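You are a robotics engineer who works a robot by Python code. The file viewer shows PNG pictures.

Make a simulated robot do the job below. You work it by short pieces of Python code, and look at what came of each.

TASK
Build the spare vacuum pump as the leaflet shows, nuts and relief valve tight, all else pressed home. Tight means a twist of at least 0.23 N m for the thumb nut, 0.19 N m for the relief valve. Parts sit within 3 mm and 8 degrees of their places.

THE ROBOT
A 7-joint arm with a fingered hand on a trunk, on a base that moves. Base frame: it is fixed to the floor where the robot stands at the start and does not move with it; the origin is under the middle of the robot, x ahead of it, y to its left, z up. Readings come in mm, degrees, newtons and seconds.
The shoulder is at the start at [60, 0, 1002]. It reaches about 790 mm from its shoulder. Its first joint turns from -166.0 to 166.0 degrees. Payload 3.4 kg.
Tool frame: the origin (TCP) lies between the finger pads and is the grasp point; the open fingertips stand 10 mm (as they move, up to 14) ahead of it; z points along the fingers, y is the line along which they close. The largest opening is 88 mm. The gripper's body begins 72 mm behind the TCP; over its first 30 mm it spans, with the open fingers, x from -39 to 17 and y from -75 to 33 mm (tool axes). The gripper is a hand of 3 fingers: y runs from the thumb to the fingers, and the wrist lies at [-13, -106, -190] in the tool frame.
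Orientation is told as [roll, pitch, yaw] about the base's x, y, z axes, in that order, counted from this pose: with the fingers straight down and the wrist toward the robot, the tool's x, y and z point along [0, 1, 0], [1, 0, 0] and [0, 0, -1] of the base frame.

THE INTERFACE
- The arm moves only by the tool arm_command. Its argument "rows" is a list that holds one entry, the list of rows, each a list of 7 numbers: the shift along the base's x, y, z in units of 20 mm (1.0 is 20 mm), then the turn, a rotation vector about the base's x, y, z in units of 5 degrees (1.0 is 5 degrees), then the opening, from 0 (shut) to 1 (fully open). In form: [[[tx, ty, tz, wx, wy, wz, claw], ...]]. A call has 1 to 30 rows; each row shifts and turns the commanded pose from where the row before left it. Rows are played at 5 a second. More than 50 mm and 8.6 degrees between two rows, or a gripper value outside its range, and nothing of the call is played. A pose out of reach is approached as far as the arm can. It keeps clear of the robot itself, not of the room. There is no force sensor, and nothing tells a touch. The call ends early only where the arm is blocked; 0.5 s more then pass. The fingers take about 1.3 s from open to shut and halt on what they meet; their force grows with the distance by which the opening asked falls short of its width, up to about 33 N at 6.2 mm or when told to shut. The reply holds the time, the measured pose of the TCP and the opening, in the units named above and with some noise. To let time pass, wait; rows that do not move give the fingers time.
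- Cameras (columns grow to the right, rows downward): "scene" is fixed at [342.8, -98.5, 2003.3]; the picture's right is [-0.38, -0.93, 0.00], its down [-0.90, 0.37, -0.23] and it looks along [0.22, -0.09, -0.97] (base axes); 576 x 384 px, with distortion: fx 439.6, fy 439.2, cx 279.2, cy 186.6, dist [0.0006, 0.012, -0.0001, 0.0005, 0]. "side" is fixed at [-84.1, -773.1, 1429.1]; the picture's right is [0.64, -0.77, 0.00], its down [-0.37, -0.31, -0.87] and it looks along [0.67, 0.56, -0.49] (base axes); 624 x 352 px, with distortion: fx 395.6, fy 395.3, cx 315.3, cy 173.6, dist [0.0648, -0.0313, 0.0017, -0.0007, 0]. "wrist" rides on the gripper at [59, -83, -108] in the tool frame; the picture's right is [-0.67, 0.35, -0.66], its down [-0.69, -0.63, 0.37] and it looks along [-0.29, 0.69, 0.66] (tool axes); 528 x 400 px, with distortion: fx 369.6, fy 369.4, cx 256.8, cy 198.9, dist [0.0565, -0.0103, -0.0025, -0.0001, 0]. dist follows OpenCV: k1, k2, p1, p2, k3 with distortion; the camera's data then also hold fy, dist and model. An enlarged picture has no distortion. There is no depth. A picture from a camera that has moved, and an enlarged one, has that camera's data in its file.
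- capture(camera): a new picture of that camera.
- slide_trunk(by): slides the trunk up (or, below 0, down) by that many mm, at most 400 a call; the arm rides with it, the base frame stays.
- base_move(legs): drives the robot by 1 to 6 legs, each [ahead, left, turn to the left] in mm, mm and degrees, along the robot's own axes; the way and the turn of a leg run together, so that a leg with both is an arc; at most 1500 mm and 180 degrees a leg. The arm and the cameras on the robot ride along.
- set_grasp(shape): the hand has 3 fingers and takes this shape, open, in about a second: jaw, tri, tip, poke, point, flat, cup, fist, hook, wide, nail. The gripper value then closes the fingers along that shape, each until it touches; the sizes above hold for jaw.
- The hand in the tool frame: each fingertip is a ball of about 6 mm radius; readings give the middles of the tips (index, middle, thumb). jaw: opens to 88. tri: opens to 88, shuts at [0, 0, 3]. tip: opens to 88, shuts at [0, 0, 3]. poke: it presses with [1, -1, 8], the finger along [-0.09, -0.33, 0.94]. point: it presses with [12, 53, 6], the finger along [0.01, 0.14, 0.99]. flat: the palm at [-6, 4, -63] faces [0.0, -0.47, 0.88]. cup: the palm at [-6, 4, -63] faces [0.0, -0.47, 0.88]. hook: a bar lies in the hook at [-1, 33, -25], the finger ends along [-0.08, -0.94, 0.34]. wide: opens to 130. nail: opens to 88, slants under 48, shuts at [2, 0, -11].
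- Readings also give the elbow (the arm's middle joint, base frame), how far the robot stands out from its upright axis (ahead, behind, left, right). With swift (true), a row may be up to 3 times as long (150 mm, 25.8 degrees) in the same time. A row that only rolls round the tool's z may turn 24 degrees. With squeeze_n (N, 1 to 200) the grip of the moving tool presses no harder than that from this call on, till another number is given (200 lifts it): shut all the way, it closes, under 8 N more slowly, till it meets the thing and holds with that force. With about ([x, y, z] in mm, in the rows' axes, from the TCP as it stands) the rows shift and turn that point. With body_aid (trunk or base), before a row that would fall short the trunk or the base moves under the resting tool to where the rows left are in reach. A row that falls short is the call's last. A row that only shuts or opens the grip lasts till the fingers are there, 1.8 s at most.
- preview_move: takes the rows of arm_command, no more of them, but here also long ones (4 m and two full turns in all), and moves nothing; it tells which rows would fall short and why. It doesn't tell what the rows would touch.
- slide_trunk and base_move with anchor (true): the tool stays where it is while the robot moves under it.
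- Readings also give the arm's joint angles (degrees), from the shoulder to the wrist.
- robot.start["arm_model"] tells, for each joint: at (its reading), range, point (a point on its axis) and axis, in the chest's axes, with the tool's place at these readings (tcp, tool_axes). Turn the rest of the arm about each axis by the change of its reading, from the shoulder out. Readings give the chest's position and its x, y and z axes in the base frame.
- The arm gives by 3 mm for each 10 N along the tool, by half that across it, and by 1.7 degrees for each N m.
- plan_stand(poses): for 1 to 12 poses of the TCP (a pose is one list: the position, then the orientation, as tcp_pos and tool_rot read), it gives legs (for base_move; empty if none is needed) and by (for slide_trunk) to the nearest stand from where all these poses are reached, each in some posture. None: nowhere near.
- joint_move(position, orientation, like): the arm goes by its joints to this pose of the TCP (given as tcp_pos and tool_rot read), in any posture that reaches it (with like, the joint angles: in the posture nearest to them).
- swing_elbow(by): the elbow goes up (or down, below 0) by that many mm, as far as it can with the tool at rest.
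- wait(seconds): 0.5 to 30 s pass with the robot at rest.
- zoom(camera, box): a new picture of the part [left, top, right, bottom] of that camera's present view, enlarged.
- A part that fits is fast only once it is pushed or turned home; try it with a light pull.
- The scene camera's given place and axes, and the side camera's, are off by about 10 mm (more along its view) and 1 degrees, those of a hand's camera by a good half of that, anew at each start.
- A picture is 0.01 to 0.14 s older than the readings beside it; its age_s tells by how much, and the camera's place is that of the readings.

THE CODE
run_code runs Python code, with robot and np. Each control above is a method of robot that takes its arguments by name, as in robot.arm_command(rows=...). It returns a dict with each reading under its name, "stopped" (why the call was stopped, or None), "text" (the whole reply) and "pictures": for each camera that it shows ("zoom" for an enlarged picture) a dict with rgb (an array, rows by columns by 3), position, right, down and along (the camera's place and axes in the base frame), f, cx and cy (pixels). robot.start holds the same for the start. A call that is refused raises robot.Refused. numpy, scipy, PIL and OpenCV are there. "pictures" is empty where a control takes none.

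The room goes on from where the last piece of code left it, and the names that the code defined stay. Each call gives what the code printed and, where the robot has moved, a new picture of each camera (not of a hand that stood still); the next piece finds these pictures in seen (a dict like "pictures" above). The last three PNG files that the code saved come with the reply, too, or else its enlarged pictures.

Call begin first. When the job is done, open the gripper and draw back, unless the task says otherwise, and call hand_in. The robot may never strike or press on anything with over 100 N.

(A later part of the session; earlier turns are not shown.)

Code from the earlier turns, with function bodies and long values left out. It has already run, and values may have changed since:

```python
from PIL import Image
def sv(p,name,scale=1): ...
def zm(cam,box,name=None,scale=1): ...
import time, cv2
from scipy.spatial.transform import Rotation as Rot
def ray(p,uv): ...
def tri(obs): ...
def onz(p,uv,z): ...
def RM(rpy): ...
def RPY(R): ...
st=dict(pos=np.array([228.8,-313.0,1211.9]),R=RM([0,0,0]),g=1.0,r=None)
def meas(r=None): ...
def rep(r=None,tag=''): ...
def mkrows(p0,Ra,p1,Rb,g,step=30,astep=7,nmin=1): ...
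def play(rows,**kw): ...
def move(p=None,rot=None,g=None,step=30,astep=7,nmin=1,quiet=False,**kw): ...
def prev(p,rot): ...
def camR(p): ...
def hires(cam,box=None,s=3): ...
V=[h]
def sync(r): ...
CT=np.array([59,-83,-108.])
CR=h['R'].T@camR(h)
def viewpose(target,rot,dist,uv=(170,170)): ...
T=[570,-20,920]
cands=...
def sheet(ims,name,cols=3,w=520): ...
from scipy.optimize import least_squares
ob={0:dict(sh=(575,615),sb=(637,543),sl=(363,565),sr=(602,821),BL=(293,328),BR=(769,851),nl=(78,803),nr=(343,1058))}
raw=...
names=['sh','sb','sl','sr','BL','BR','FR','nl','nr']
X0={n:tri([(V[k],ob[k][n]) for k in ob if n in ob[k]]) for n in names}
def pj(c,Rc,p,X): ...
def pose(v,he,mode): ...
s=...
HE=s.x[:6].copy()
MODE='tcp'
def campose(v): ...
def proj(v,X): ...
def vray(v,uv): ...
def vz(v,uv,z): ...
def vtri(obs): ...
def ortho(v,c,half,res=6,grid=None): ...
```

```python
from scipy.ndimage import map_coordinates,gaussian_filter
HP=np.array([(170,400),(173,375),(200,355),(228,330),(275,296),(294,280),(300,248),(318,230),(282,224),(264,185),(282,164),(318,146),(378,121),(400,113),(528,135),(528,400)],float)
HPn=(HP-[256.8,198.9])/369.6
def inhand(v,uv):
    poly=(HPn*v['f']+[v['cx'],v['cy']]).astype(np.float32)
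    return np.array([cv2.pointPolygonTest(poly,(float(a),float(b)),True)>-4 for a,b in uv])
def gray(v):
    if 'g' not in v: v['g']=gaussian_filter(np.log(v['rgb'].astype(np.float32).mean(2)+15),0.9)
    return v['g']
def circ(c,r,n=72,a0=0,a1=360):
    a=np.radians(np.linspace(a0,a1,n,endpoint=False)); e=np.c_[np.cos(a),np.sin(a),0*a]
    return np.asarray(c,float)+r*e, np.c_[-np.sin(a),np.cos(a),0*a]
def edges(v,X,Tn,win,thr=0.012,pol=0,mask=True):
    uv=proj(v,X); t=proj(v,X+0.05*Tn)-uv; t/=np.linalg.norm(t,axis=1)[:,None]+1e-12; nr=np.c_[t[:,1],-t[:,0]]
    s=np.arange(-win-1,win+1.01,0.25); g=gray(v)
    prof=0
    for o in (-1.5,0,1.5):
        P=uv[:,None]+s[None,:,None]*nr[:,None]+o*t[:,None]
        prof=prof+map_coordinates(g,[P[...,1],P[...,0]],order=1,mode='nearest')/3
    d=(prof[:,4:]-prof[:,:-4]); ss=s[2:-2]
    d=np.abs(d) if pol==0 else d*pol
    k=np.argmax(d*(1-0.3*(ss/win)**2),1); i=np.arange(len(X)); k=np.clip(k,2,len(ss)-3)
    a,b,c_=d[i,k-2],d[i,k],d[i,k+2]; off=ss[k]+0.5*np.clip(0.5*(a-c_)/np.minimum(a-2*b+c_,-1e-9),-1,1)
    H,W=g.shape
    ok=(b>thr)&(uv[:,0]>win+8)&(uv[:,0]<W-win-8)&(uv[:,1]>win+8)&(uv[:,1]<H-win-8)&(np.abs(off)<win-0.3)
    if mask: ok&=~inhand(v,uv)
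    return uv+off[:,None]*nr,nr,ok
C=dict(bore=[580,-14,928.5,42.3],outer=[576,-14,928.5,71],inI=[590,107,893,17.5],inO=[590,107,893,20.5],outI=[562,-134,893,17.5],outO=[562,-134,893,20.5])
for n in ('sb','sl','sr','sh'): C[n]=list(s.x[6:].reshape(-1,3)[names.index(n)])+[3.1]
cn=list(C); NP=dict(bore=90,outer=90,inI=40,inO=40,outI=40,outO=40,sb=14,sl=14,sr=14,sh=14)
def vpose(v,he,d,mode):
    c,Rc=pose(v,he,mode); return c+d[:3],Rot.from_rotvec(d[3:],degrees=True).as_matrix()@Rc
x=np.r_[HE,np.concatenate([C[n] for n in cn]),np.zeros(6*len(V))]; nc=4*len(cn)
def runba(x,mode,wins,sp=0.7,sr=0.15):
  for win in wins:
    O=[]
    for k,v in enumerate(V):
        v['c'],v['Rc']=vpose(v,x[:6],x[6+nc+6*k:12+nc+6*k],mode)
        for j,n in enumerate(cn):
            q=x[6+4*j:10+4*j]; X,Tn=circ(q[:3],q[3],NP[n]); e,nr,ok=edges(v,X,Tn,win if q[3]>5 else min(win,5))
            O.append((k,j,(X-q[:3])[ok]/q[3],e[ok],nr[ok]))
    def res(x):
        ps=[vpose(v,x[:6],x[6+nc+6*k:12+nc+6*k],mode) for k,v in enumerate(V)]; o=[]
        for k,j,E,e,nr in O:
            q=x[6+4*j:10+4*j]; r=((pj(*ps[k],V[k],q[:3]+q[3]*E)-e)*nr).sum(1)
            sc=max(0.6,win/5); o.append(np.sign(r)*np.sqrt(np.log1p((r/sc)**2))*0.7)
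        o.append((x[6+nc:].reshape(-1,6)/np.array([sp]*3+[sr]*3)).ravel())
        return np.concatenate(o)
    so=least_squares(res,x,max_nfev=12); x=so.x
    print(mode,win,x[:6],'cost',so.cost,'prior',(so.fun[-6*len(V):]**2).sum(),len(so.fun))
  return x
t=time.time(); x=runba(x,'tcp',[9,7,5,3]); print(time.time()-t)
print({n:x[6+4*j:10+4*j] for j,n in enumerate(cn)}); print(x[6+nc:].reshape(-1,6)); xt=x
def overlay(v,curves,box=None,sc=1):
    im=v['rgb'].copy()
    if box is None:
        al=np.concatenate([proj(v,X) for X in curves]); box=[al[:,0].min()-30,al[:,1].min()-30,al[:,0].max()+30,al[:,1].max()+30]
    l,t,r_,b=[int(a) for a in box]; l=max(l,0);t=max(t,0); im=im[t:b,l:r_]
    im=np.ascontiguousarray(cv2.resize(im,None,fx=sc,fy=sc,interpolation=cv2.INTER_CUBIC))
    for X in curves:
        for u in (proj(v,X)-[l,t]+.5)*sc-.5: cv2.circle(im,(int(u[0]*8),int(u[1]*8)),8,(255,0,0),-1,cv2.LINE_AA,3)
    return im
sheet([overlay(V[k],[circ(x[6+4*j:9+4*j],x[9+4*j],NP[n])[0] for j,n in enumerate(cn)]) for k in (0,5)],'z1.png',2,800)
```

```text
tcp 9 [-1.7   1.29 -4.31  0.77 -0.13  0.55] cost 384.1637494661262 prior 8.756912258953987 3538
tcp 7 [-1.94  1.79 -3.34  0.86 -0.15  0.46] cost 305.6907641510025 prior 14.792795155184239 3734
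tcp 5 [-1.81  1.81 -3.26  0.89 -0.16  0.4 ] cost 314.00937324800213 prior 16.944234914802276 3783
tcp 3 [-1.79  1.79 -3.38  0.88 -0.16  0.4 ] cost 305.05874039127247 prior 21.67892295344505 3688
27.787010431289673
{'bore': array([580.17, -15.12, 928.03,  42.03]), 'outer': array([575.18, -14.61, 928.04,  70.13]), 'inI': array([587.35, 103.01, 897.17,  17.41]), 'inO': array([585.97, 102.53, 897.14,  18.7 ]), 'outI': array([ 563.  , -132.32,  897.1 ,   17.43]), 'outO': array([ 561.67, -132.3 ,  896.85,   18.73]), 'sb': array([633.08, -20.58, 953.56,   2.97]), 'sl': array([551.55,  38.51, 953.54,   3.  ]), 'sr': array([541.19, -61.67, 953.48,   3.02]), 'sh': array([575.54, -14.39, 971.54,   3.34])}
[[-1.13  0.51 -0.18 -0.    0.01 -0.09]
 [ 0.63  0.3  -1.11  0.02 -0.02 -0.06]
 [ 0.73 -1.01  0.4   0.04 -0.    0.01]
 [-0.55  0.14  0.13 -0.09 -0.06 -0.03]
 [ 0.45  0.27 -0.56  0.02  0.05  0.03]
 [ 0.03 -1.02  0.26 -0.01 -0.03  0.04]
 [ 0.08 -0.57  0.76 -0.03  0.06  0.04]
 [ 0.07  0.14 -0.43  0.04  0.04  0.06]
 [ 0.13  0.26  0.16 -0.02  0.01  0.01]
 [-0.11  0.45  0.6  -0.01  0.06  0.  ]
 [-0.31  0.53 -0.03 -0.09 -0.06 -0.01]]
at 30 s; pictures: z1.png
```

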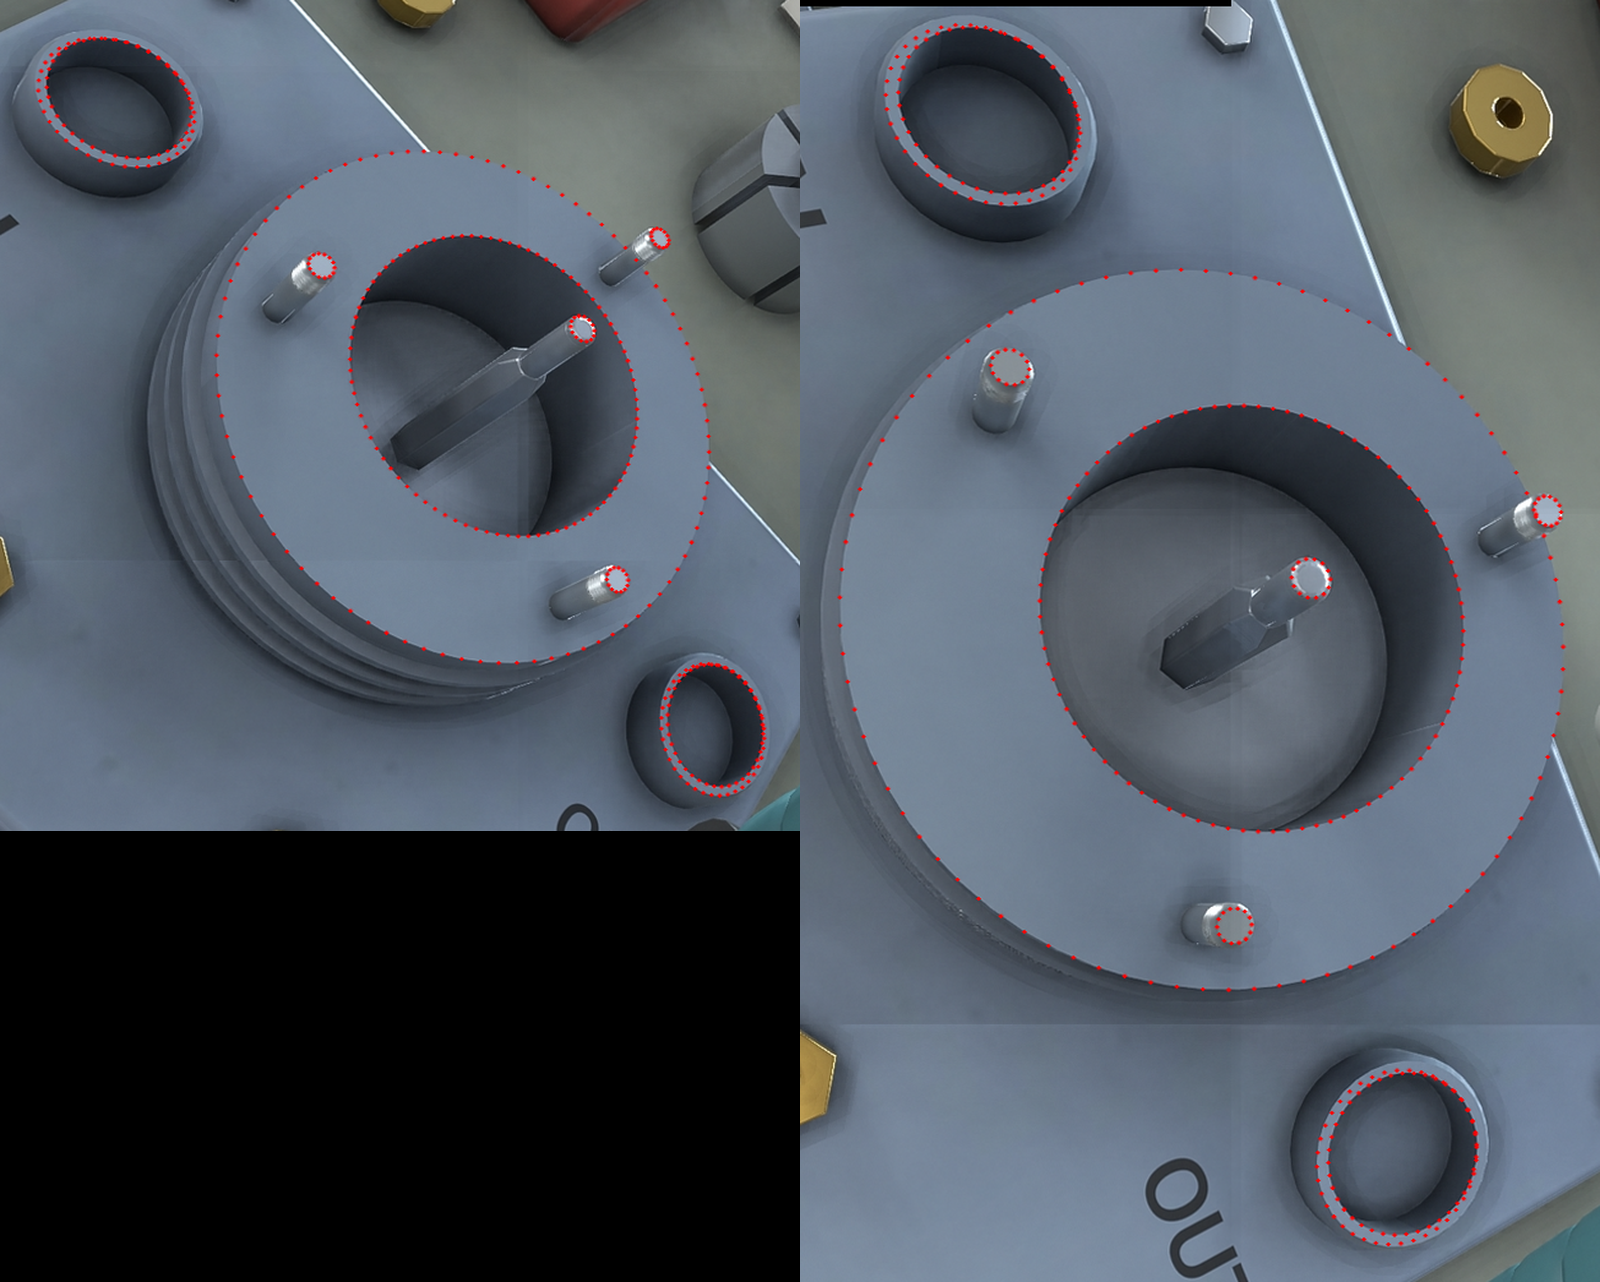

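```python
x=xt.copy()
for a,b in ((3,2),(5,4)):
    x[6+4*a:9+4*a]=x[6+4*b:9+4*b]; x[9+4*a]=19.9
xt=runba(x,'tcp',[3,2.5])
print({n:xt[6+4*j:10+4*j] for j,n in enumerate(cn)}); print(xt[6+nc:].reshape(-1,6).std(0))
xc=xt.copy()
for k,v in enumerate(V):
    c,Rc=vpose(v,xt[:6],xt[6+nc+6*k:12+nc+6*k],'tcp'); c2,R2=pose(v,xt[:6],'cam')
    xc[6+nc+6*k:12+nc+6*k]=np.r_[c-c2,Rot.from_matrix(Rc@R2.T).as_rotvec(degrees=True)]
xc=runba(xc,'cam',[3,2.5])
print({n:xc[6+4*j:10+4*j] for j,n in enumerate(cn)}); print(xc[6+nc:].reshape(-1,6)); print(xc[6+nc:].reshape(-1,6).std(0))
```

```text
tcp 3 [-1.79  1.78 -3.45  0.87 -0.16  0.4 ] cost 182.80458102903359 prior 21.990425198529852 3723
tcp 2.5 [-1.81  1.76 -3.42  0.87 -0.15  0.41] cost 165.9995709736359 prior 22.021810608245126 3752
{'bore': array([580.16, -15.1 , 928.02,  42.04]), 'outer': array([575.16, -14.59, 928.04,  70.14]), 'inI': array([587.36, 103.03, 897.15,  17.41]), 'inO': array([587.38, 103.05, 897.12,  20.01]), 'outI': array([ 562.96, -132.31,  897.1 ,   17.43]), 'outO': array([ 562.98, -132.29,  897.1 ,   20.02]), 'sb': array([633.06, -20.59, 953.58,   2.97]), 'sl': array([551.51,  38.52, 953.56,   2.98]), 'sr': array([541.15, -61.66, 953.52,   3.01]), 'sh': array([575.52, -14.36, 971.55,   3.34])}
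[0.52 0.56 0.52 0.04 0.04 0.04]
cam 3 [-2.73  1.31 -2.8   0.81 -0.04  0.56] cost 184.92113522352162 prior 17.803870556009077 3738
cam 2.5 [-2.75  1.3  -2.73  0.8  -0.04  0.56] cost 161.90468234598933 prior 17.86897963297425 3753
{'bore': array([579.25, -15.4 , 928.32,  42.01]), 'outer': array([574.26, -14.87, 928.33,  70.1 ]), 'inI': array([586.82, 102.64, 897.48,  17.4 ]), 'inO': array([586.85, 102.66, 897.44,  20.  ]), 'outI': array([ 561.68, -132.49,  897.42,   17.42]), 'outO': array([ 561.7 , -132.48,  897.43,   20.01]), 'sb': array([632.11, -21.05, 953.85,   2.97]), 'sl': array([550.8 ,  38.29, 953.85,   2.98]), 'sr': array([540.13, -61.8 , 953.79,   3.01]), 'sh': array([574.64, -14.64, 971.8 ,   3.34])}
[[-1.15  0.33  0.06 -0.02  0.08 -0.08]
 [-0.11  0.22 -0.33 -0.02  0.05 -0.02]
 [ 0.11 -0.27 -0.52  0.02 -0.04  0.03]
 [ 0.58 -0.16  0.64  0.02  0.01  0.05]
 [-0.43  0.34  0.05  0.12  0.    0.07]
 [ 0.57  0.15 -0.28  0.07  0.03 -0.06]
 [ 0.27 -0.32  0.02 -0.01 -0.08 -0.09]
 [ 0.29  0.55  0.2  -0.02 -0.05 -0.01]
 [ 0.18  0.02  0.65  0.   -0.11 -0.12]
 [ 0.51 -0.38 -0.73 -0.07 -0.01  0.09]
 [-0.81 -0.48  0.24  0.04  0.02  0.04]]
[0.55 0.33 0.42 0.05 0.05 0.07]
at 30 s; pictures: none, as the robot has not moved
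```

```python
HEt,HEc=xt[:6].copy(),xc[:6].copy(); _pose=pose
def pose(v,he=None,mode=None):
    c1,R1=_pose(v,HEt,'tcp'); c2,R2=_pose(v,HEc,'cam')
    return (c1+c2)/2, Rot.from_matrix([R1,R2]).mean().as_matrix()
C={n:(xt[6+4*j:10+4*j]+xc[6+4*j:10+4*j])/2 for j,n in enumerate(cn)}
# camera in tool frame
TRc=CR@Rot.from_rotvec(HEt[3:],degrees=True).as_matrix(); Tc=CT+CR@HEt[:3]
print('cam in tool',Tc, 'via cam-mode', CT+CR@HEc[:3], np.mean([v['R'].T@(v['position']-v['tcp']) for v in V],0))
def toolpose(v):
    c,Rc=campose(v); R=Rc@TRc.T; return c-R@Tc,R
def locate(v,curves,wins=(7,4,2.5),sp=0.5,sr=0.08,verbose=True,mask=True,init=None):
    v.pop('c',None); c0,R0_=init if init is not None else campose(v); d=np.zeros(6)
    f=lambda d:(c0+d[:3],Rot.from_rotvec(d[3:],degrees=True).as_matrix()@R0_)
    for win in wins:
        v['c'],v['Rc']=f(d); Xs=[];es=[];ns=[]
        for X,Tn in curves:
            e,nr,ok=edges(v,X,Tn,win,mask=mask and v['cam']=='wrist'); Xs.append(X[ok]);es.append(e[ok]);ns.append(nr[ok])
        Xs,es,ns=map(np.concatenate,(Xs,es,ns)); sc=max(0.5,win/5)
        def res(d):
            r=((pj(*f(d),v,Xs)-es)*ns).sum(1)
            return np.r_[np.sign(r)*np.sqrt(np.log1p((r/sc)**2))*0.7,d[:3]/sp,d[3:]/sr]
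        d=least_squares(res,d).x
    v['c'],v['Rc']=f(d); r=((proj(v,Xs)-es)*ns).sum(1)
    if verbose: print('locate',d,'inl',(abs(r)<0.8).sum(),'/',len(r))
    return d
def pc(names): return [circ(C[n][:3],C[n][3],NP.get(n,40)) for n in names]
for v in V: locate(v,pc(cn))
FIX={}
for cam,box,pts in (('scene',[140,175,290,295],dict(sb=(513,149),sl=(441,399),sr=(697,326),sh=(541,279),inI=(283,396),outI=(855,232))),('side',[170,115,330,225],dict(sb=(783,176),sl=(558,199),sr=(696,272),sh=(676,176),outI=(858,422)))):
    p=zm(cam,box); c0,Rc0=p['position'],camR(p)
    f=lambda d:(c0+d[:3],Rot.from_rotvec(d[3:],degrees=True).as_matrix()@Rc0)
    so=least_squares(lambda d:np.r_[np.concatenate([pj(*f(d),p,C[n][:3])-(np.array(uv)-.5)/2 for n,uv in pts.items()])/0.5,d[:3]/10,d[3:]/1],np.zeros(6))
    print(cam,so.x,so.fun); FIX[cam]=f(so.x)
hs=hires('scene',[60,30,470,310],4); hd=hires('side',[170,110,520,330],4)
locate(hs,pc(cn),(3,2),5,.5); locate(hd,pc(cn),(3,2),5,.5)
FIX['scene']=campose(hs); FIX['side']=campose(hd)
sheet([overlay(v,[X for X,_ in pc(cn)],sc=2) for v in (hs,hd)],'z1.png',2,800)
```

```text
cam in tool [  59.98  -87.11 -108.42] via cam-mode [  60.73  -86.67 -107.52] [  58.57  -83.95 -109.  ]
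locate [-1.15  0.35 -0.07 -0.01  0.04 -0.08] inl 353 / 368
locate [ 0.27  0.23 -0.69  0.01  0.02 -0.04] inl 184 / 202
locate [ 0.41 -0.63 -0.09  0.03 -0.02  0.02] inl 284 / 310
locate [ 0.04 -0.02  0.42 -0.03 -0.02  0.01] inl 287 / 308
locate [ 0.03  0.34 -0.25  0.07  0.03  0.04] inl 278 / 292
locate [ 0.29 -0.43 -0.02  0.03 -0.01 -0.01] inl 354 / 378
locate [ 0.18 -0.45  0.39 -0.02 -0.01 -0.02] inl 345 / 364
locate [ 0.18  0.36 -0.11  0.01 -0.    0.02] inl 314 / 339
locate [ 0.15  0.13  0.39 -0.01 -0.05 -0.05] inl 365 / 380
locate [ 0.18  0.02 -0.08 -0.04  0.02  0.05] inl 345 / 361
locate [-0.57  0.01  0.11 -0.02 -0.02  0.02] inl 374 / 389
scene [-1.67  0.21 12.27 -0.32 -0.64 -0.3 ] [ 0.24 -1.87 -1.3   0.29 -0.2  -0.93  0.99  1.83  0.57  0.34 -0.29  0.31 -0.17  0.02  1.23 -0.32 -0.64 -0.3 ]
side [-5.71 -7.93 -0.79  0.17 -0.01  0.54] [-0.43 -0.3   0.03 -0.26 -0.32 -0.2   0.3   0.38  0.41  0.38 -0.57 -0.79 -0.08  0.17 -0.01  0.54]
locate [-6.98  4.22 -2.79 -0.21 -0.36 -0.1 ] inl 322 / 364
locate [-0.41  5.1   5.43 -0.44  0.04 -0.09] inl 279 / 309
at 30 s; pictures: z1.png
```

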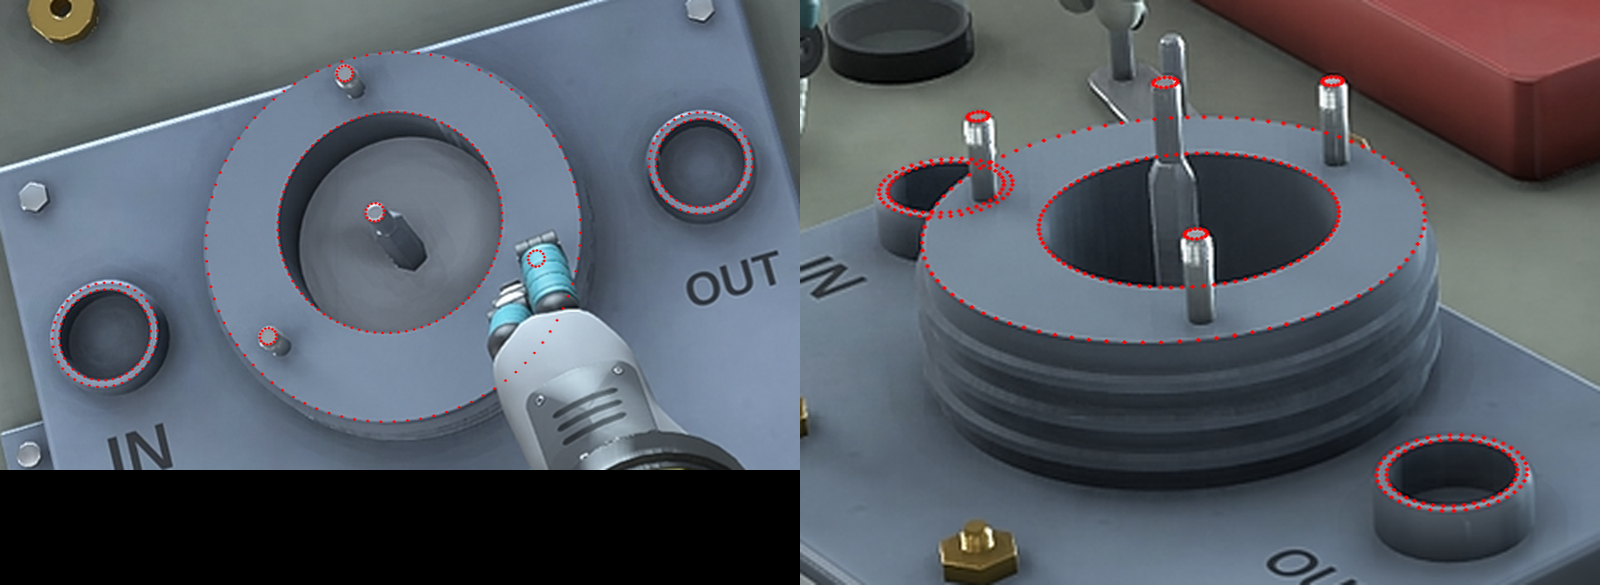

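```python
def fitc(views,q,wins=(8,5,3,2),n=60,fixr=False,fixz=False,a=(0,360),verbose=True,mask=True):
    q=np.array(q,float); q0=q.copy()
    for win in wins:
        O=[]
        for v in views:
            X,Tn=circ(q[:3],q[3],n,*a); e,nr,ok=edges(v,X,Tn,win,mask=mask and v['cam']=='wrist'); O.append((v,(X-q[:3])[ok]/q[3],e[ok],nr[ok]))
        sc=max(.5,win/5)
        def rr(q): return np.concatenate([((proj(v,q[:3]+q[3]*E)-e)*nr).sum(1) for v,E,e,nr in O])
        def res(q):
            r=rr(q); return np.r_[np.sign(r)*np.sqrt(np.log1p((r/sc)**2)),(q-q0)*[.01,.01,300 if fixz else .01,300 if fixr else .01]]
        q=least_squares(res,q).x
    if verbose: print('circle',q,'inl',(abs(rr(q))<.8).sum(),'/',len(rr(q)))
    return q
print(vtri([(V[0],(812,478)),(V[8],(289*3.048,(899-790)*3.056)),(V[9],((817-520)*3.048,(899-790)*3.056))]))
print(vtri([(V[0],(447,328)),(V[5],(245*3.048,(425-395)*3.056)),(V[6],((755-520)*3.048,(517-395)*3.056))]))
sheet([ortho(v,[762,-65,897],50,7,10) for v in (V[0],V[1],hs,V[10])],'z1.png',2,700)
sheet([ortho(v,[575,-14.5,z],15,16,5) for v,z in ((V[4],882),(V[5],882),(V[1],882),(V[4],940),(V[5],940),(hs,882))],'z2.png',3,480)
```

```text
(array([782.07, -79.36, 909.75]), [1.87, 2.77, 0.92])
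(array([731.45,  81.81, 861.54]), [0.49, 0.66, 0.8])
at 30 s; pictures: z1.png, z2.png
```

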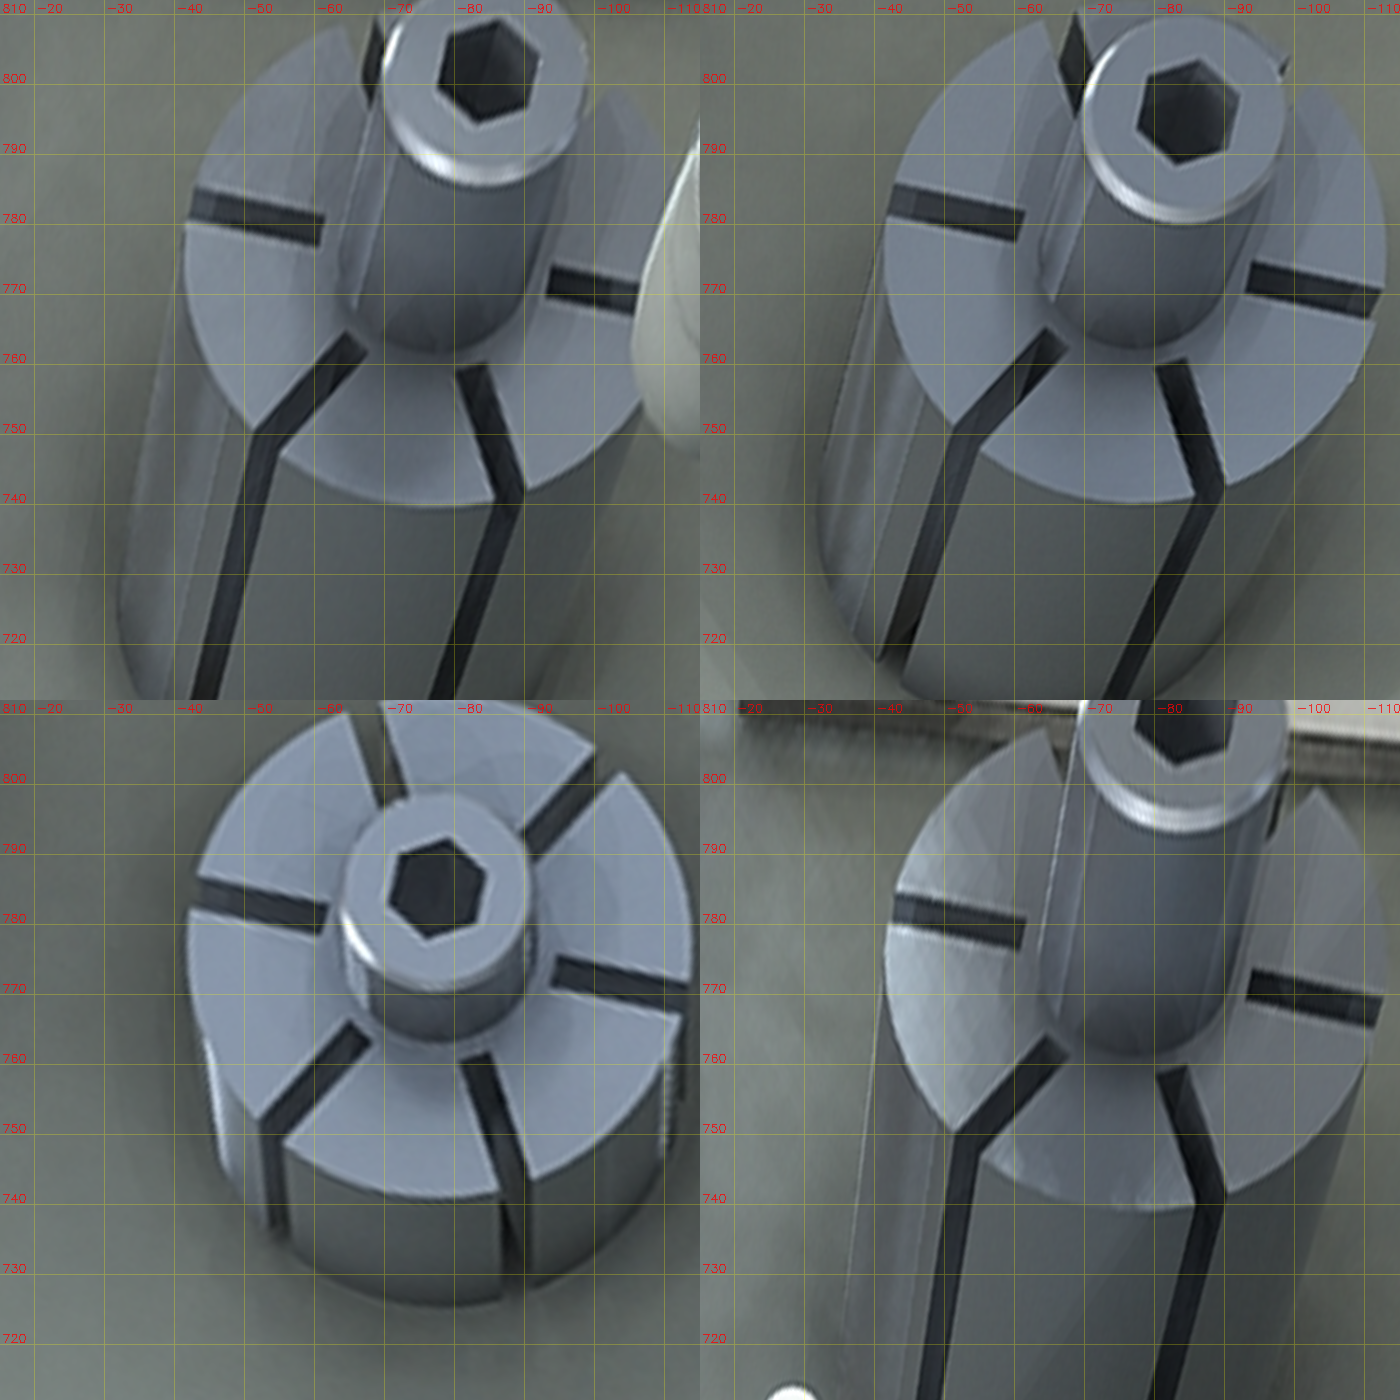

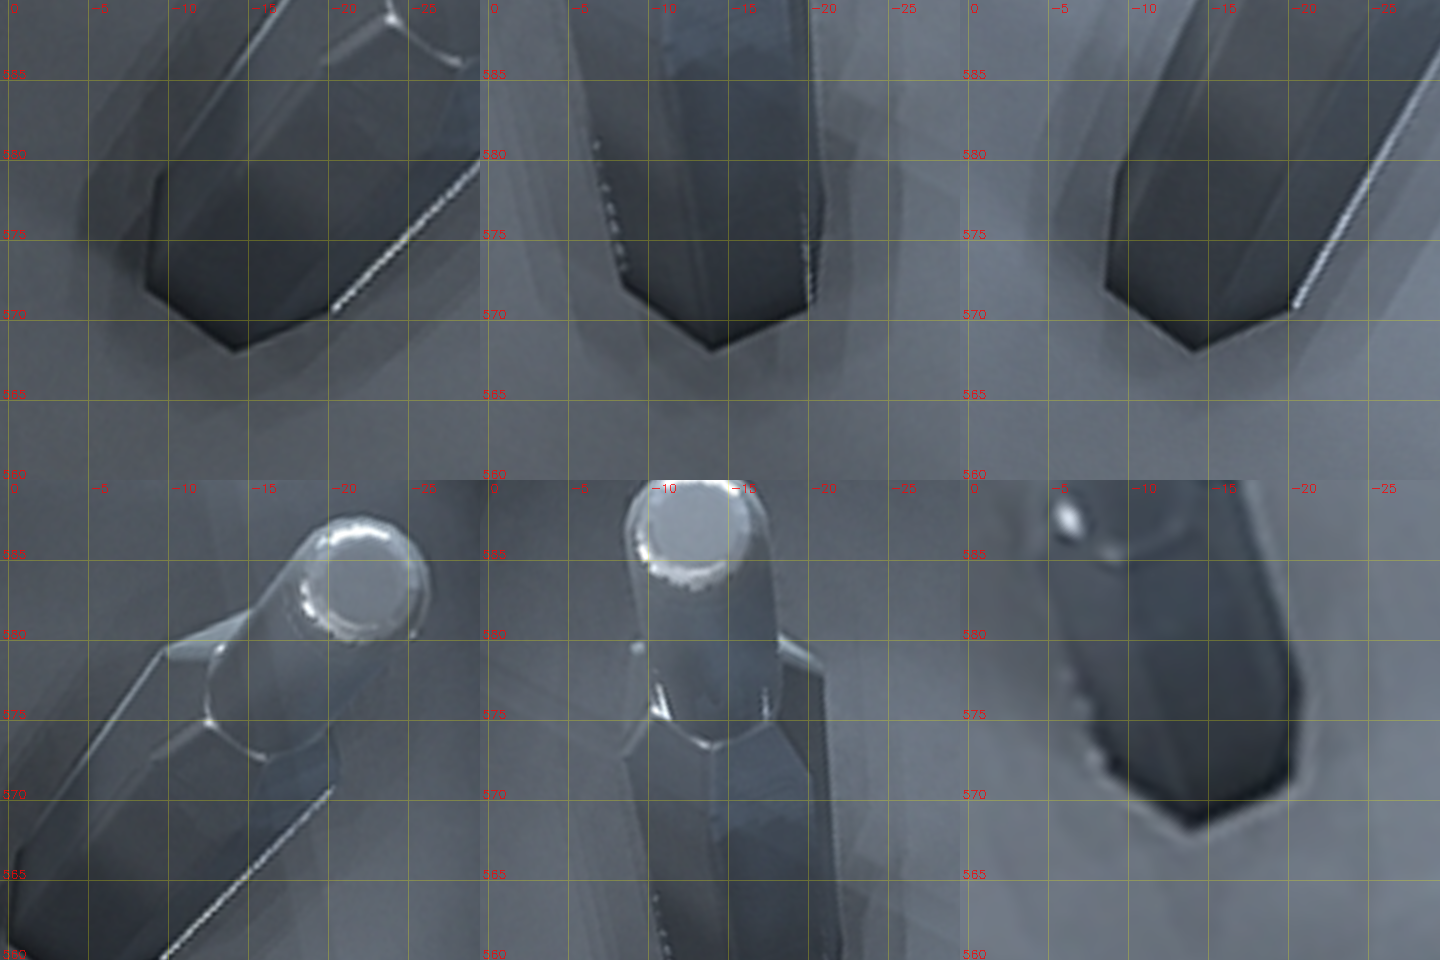

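```python
rv=[V[0],V[1],V[2],V[8],V[9],V[10]]
ro=fitc(rv,[775.5,-76.3,897,36]); rb=fitc(rv,[775.5,-76.3,917,12],wins=(6,4,2))
rbot=fitc([V[0],V[1],V[2],V[8]],[ro[0],ro[1],852,36],a=(130,220),fixr=True)
cov=fitc([V[3],V[8],V[10],hs,hd],[570,-330,860,70],wins=(14,10,6,3))
sheet([overlay(v,[circ(q[:3],q[3])[0] for q in (ro,rb,rbot)],sc=3) for v in (V[1],V[2],hd)]+[overlay(v,[circ(q[:3],q[3])[0] for q in (cov,)],sc=3) for v in (V[8],hs,hd)],'z1.png',3,520)
move([430,-170,1040],[0,15,-40]); st['r']=robot.wait(seconds=.5); va=hires('wrist'); sv(va,'z2.png')
```

```text
circle [777.52 -77.8  895.37  36.09] inl 251 / 270
circle [777.38 -77.72 914.58  14.11] inl 315 / 329
circle [777.5  -77.79 850.24  36.  ] inl 215 / 238
circle [ 573.47 -328.05  860.1    70.2 ] inl 179 / 180
 t 31.4 pos [ 428.2 -169.4 1038.9] rot [-0.1, 15.2, -40.1] err [-1.8  0.6 -1.1] [ 0.05  0.22 -0.07] w 87.6 J [103, -34, 49, 116, 33, 67, -22] stop None
at 32 s; pictures: scene, wrist, side, z1.png, z2.png
```

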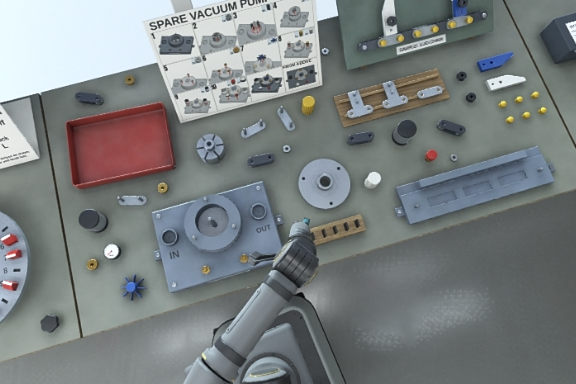

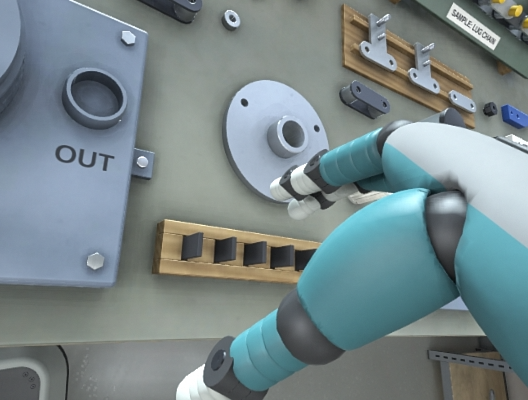

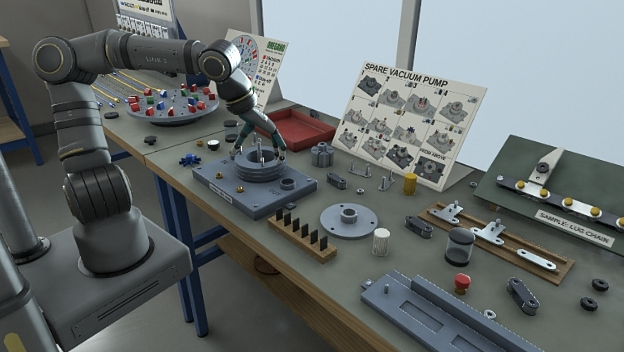

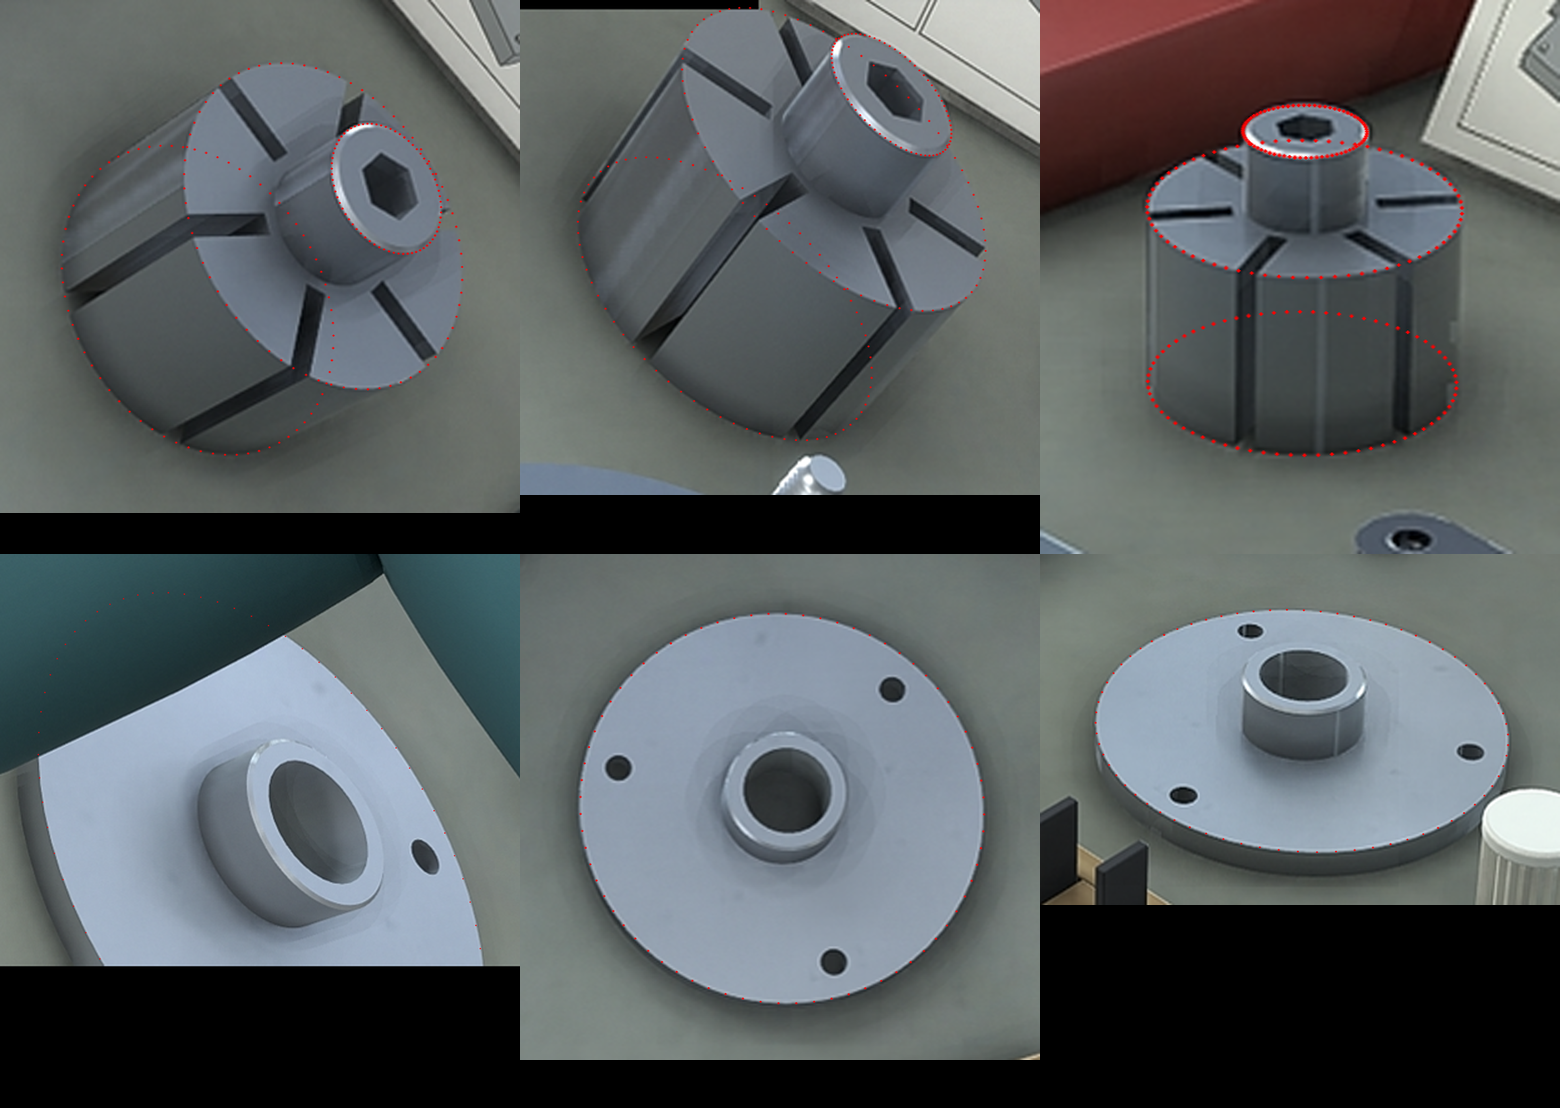

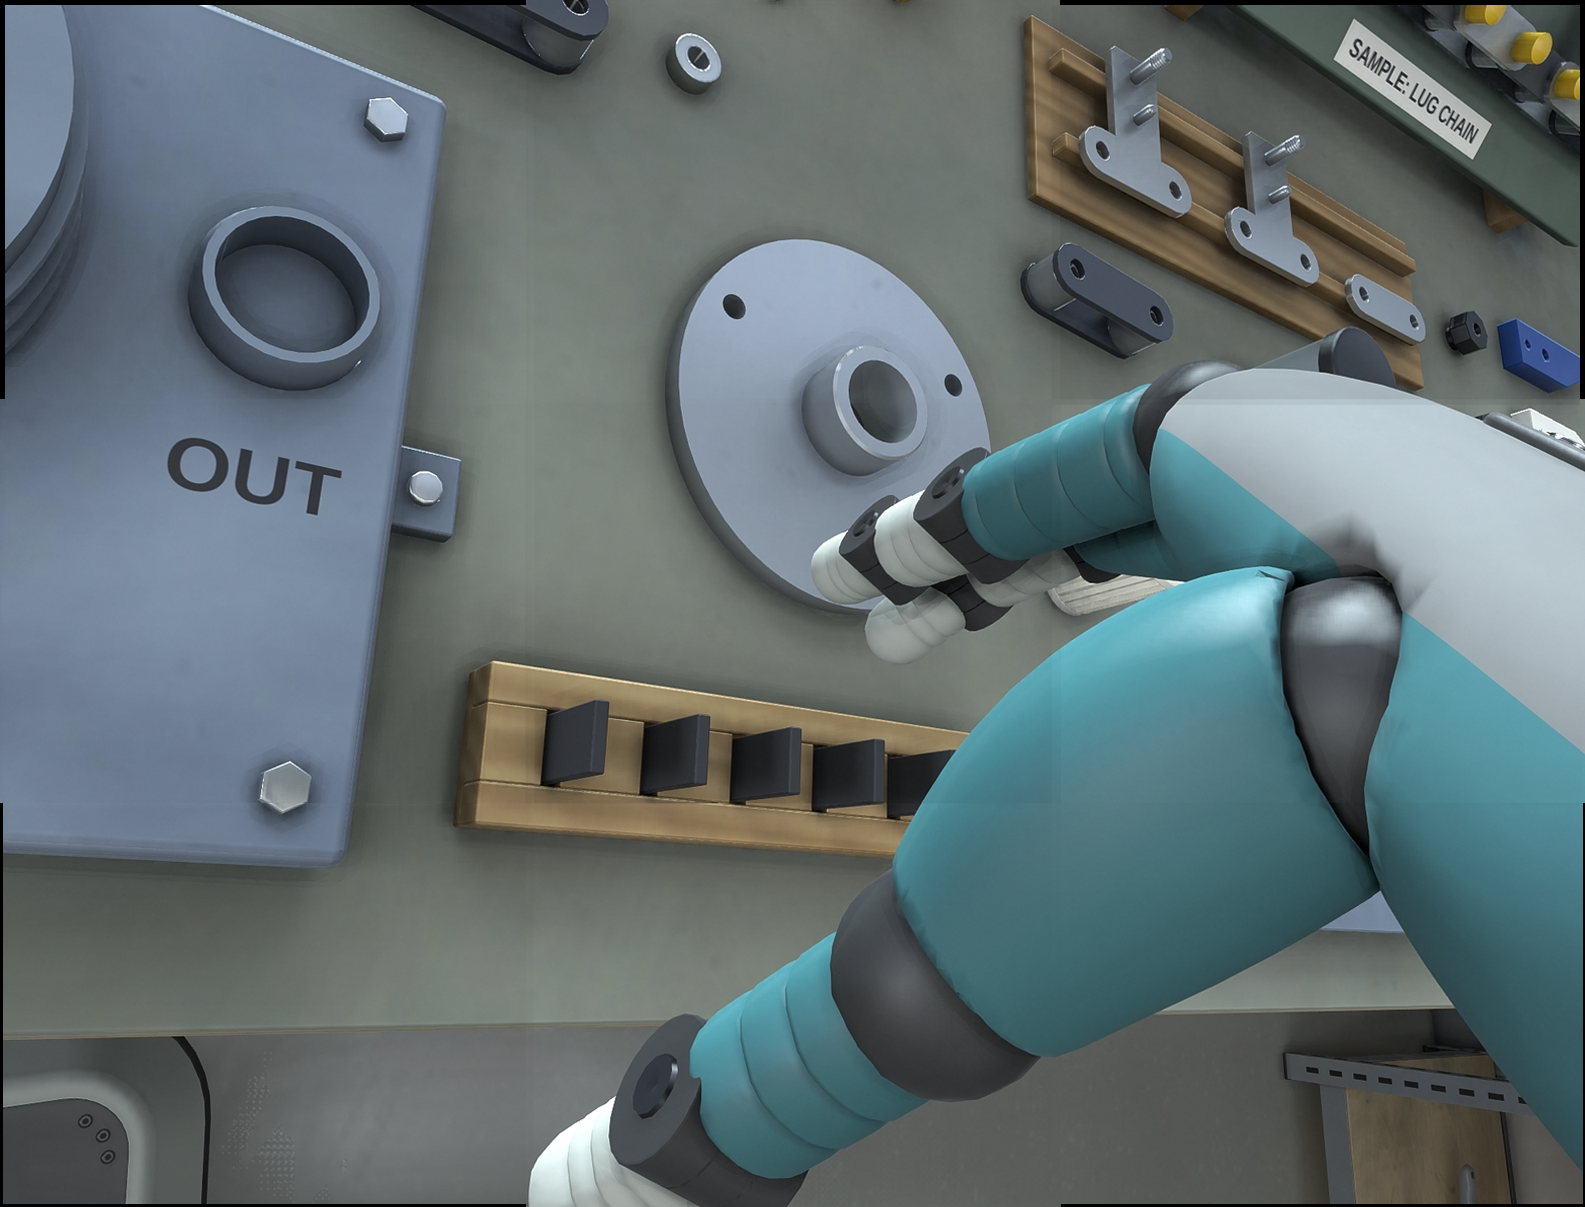

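```python
def grip(g,n=1,quiet=False,**kw):
    r=play([[0,0,0,0,0,0,float(g)]]*n,**kw)
    if not quiet: print('grip',g,'w',r['grip_width'],r['fingertips'])
    return r
def shape(s):
    r=robot.set_grasp(shape=s); st['r']=r; st['g']=1.0; print(s,r['grip_width'],r['fingertips'])
move([430,-170,1040],[0,0,-40])
ims=[];ims2=[];HS={}
for sh in ('jaw','tri','tip','nail'):
    shape(sh)
    for g in (.5,.3,.15,0):
        grip(g)
        if g in (.3,0):
            w=hires('wrist',[160,170,336,303],3); HS[sh,g]=w; ims.append(w)
            c=proj(dict(cam='side',f=395.6,cx=315.3,cy=173.6),st['pos']+[0,0,25]); ims2.append(zm('side',[c[0]-52,c[1]-30,c[0]+52,c[1]+29]))
shape('jaw')
sheet(ims,'z1.png',4,400); sheet(ims2,'z2.png',2,624)
```

```text
t 33.0 pos [ 429.2 -169.8 1037.5] rot [0.1, 0.0, -40.0] err [-0.8  0.2 -2.5] [ 0.08 -0.06  0.  ] w 87.6 J [92, -44, 38, 129, 42, 54, -29] stop None
jaw 87.6 [[4.5, 49.1, 1.4], [-9.7, 49.7, 2.9], [-0.3, -50.3, 0.9]]
grip 0.5 w 42.6 [[4.5, 26.9, 2.7], [-9.3, 27.1, 3.3], [0.7, -28.5, 3.1]]
grip 0.3 w 23.7 [[5.2, 17.5, 2.9], [-8.3, 17.7, 2.1], [0.4, -15.8, 2.2]]
grip 0.15 w 10.5 [[5.2, 11.6, 3.4], [-9.3, 12.1, 2.1], [0.4, -10.0, 2.6]]
grip 0 w 0.0 [[5.4, 0.1, 2.3], [-9.1, 1.7, 1.7], [-0.9, 2.3, 0.1]]
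tri 81.8 [[8.5, 43.8, 3.5], [-7.9, 45.1, 5.4], [-1.1, -44.4, 2.8]]
grip 0.5 w 42.9 [[7.7, 27.9, 3.3], [-8.0, 28.2, 3.1], [0.3, -28.6, 2.5]]
grip 0.3 w 26.2 [[7.5, 19.2, 2.8], [-8.2, 17.8, 3.4], [0.2, -18.3, 2.0]]
grip 0.15 w 14.3 [[8.1, 12.2, 2.9], [-6.5, 13.0, 2.4], [-0.2, -12.4, 2.1]]
grip 0 w 0.0 [[6.8, 1.1, 2.7], [-8.3, -0.4, 2.5], [0.5, 1.3, 1.7]]
tip 80.0 [[3.5, 45.0, 3.2], [-7.8, -3.8, -39.4], [0.3, -41.2, 3.4]]
grip 0.5 w 44.6 [[-0.1, 28.3, 4.5], [-7.7, -2.6, -40.1], [0.6, -29.1, 2.9]]
grip 0.3 w 24.7 [[0.4, 18.0, 3.4], [-7.0, -3.7, -38.7], [-0.5, -19.8, 2.1]]
grip 0.15 w 12.0 [[1.0, 6.0, 1.7], [-7.3, -2.8, -40.4], [0.4, -9.6, 0.8]]
grip 0 w 0.0 [[6.1, -22.1, -11.6], [-7.3, -1.3, -42.9], [-3.4, 11.0, -6.1]]
nail 79.6 [[-1.4, 39.6, 3.1], [-7.5, -2.2, -40.1], [-1.3, -42.9, 3.1]]
grip 0.5 w 43.5 [[-0.1, 28.1, -10.3], [-7.9, -3.3, -40.4], [0.0, -28.9, -10.4]]
grip 0.3 w 26.1 [[1.2, 19.3, -10.7], [-8.2, -3.0, -39.4], [1.4, -19.5, -10.8]]
grip 0.15 w 13.7 [[2.1, 12.5, -9.3], [-8.2, -3.2, -40.1], [2.3, -12.6, -11.6]]
grip 0 w 0.1 [[3.1, 1.9, -10.7], [-6.8, -2.9, -42.0], [2.4, -5.7, -11.5]]
jaw 81.0 [[3.7, 44.6, 4.3], [-9.8, 45.9, 3.8], [0.1, -46.0, 1.7]]
at 59 s; pictures: scene, wrist, side, z1.png, z2.png
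```

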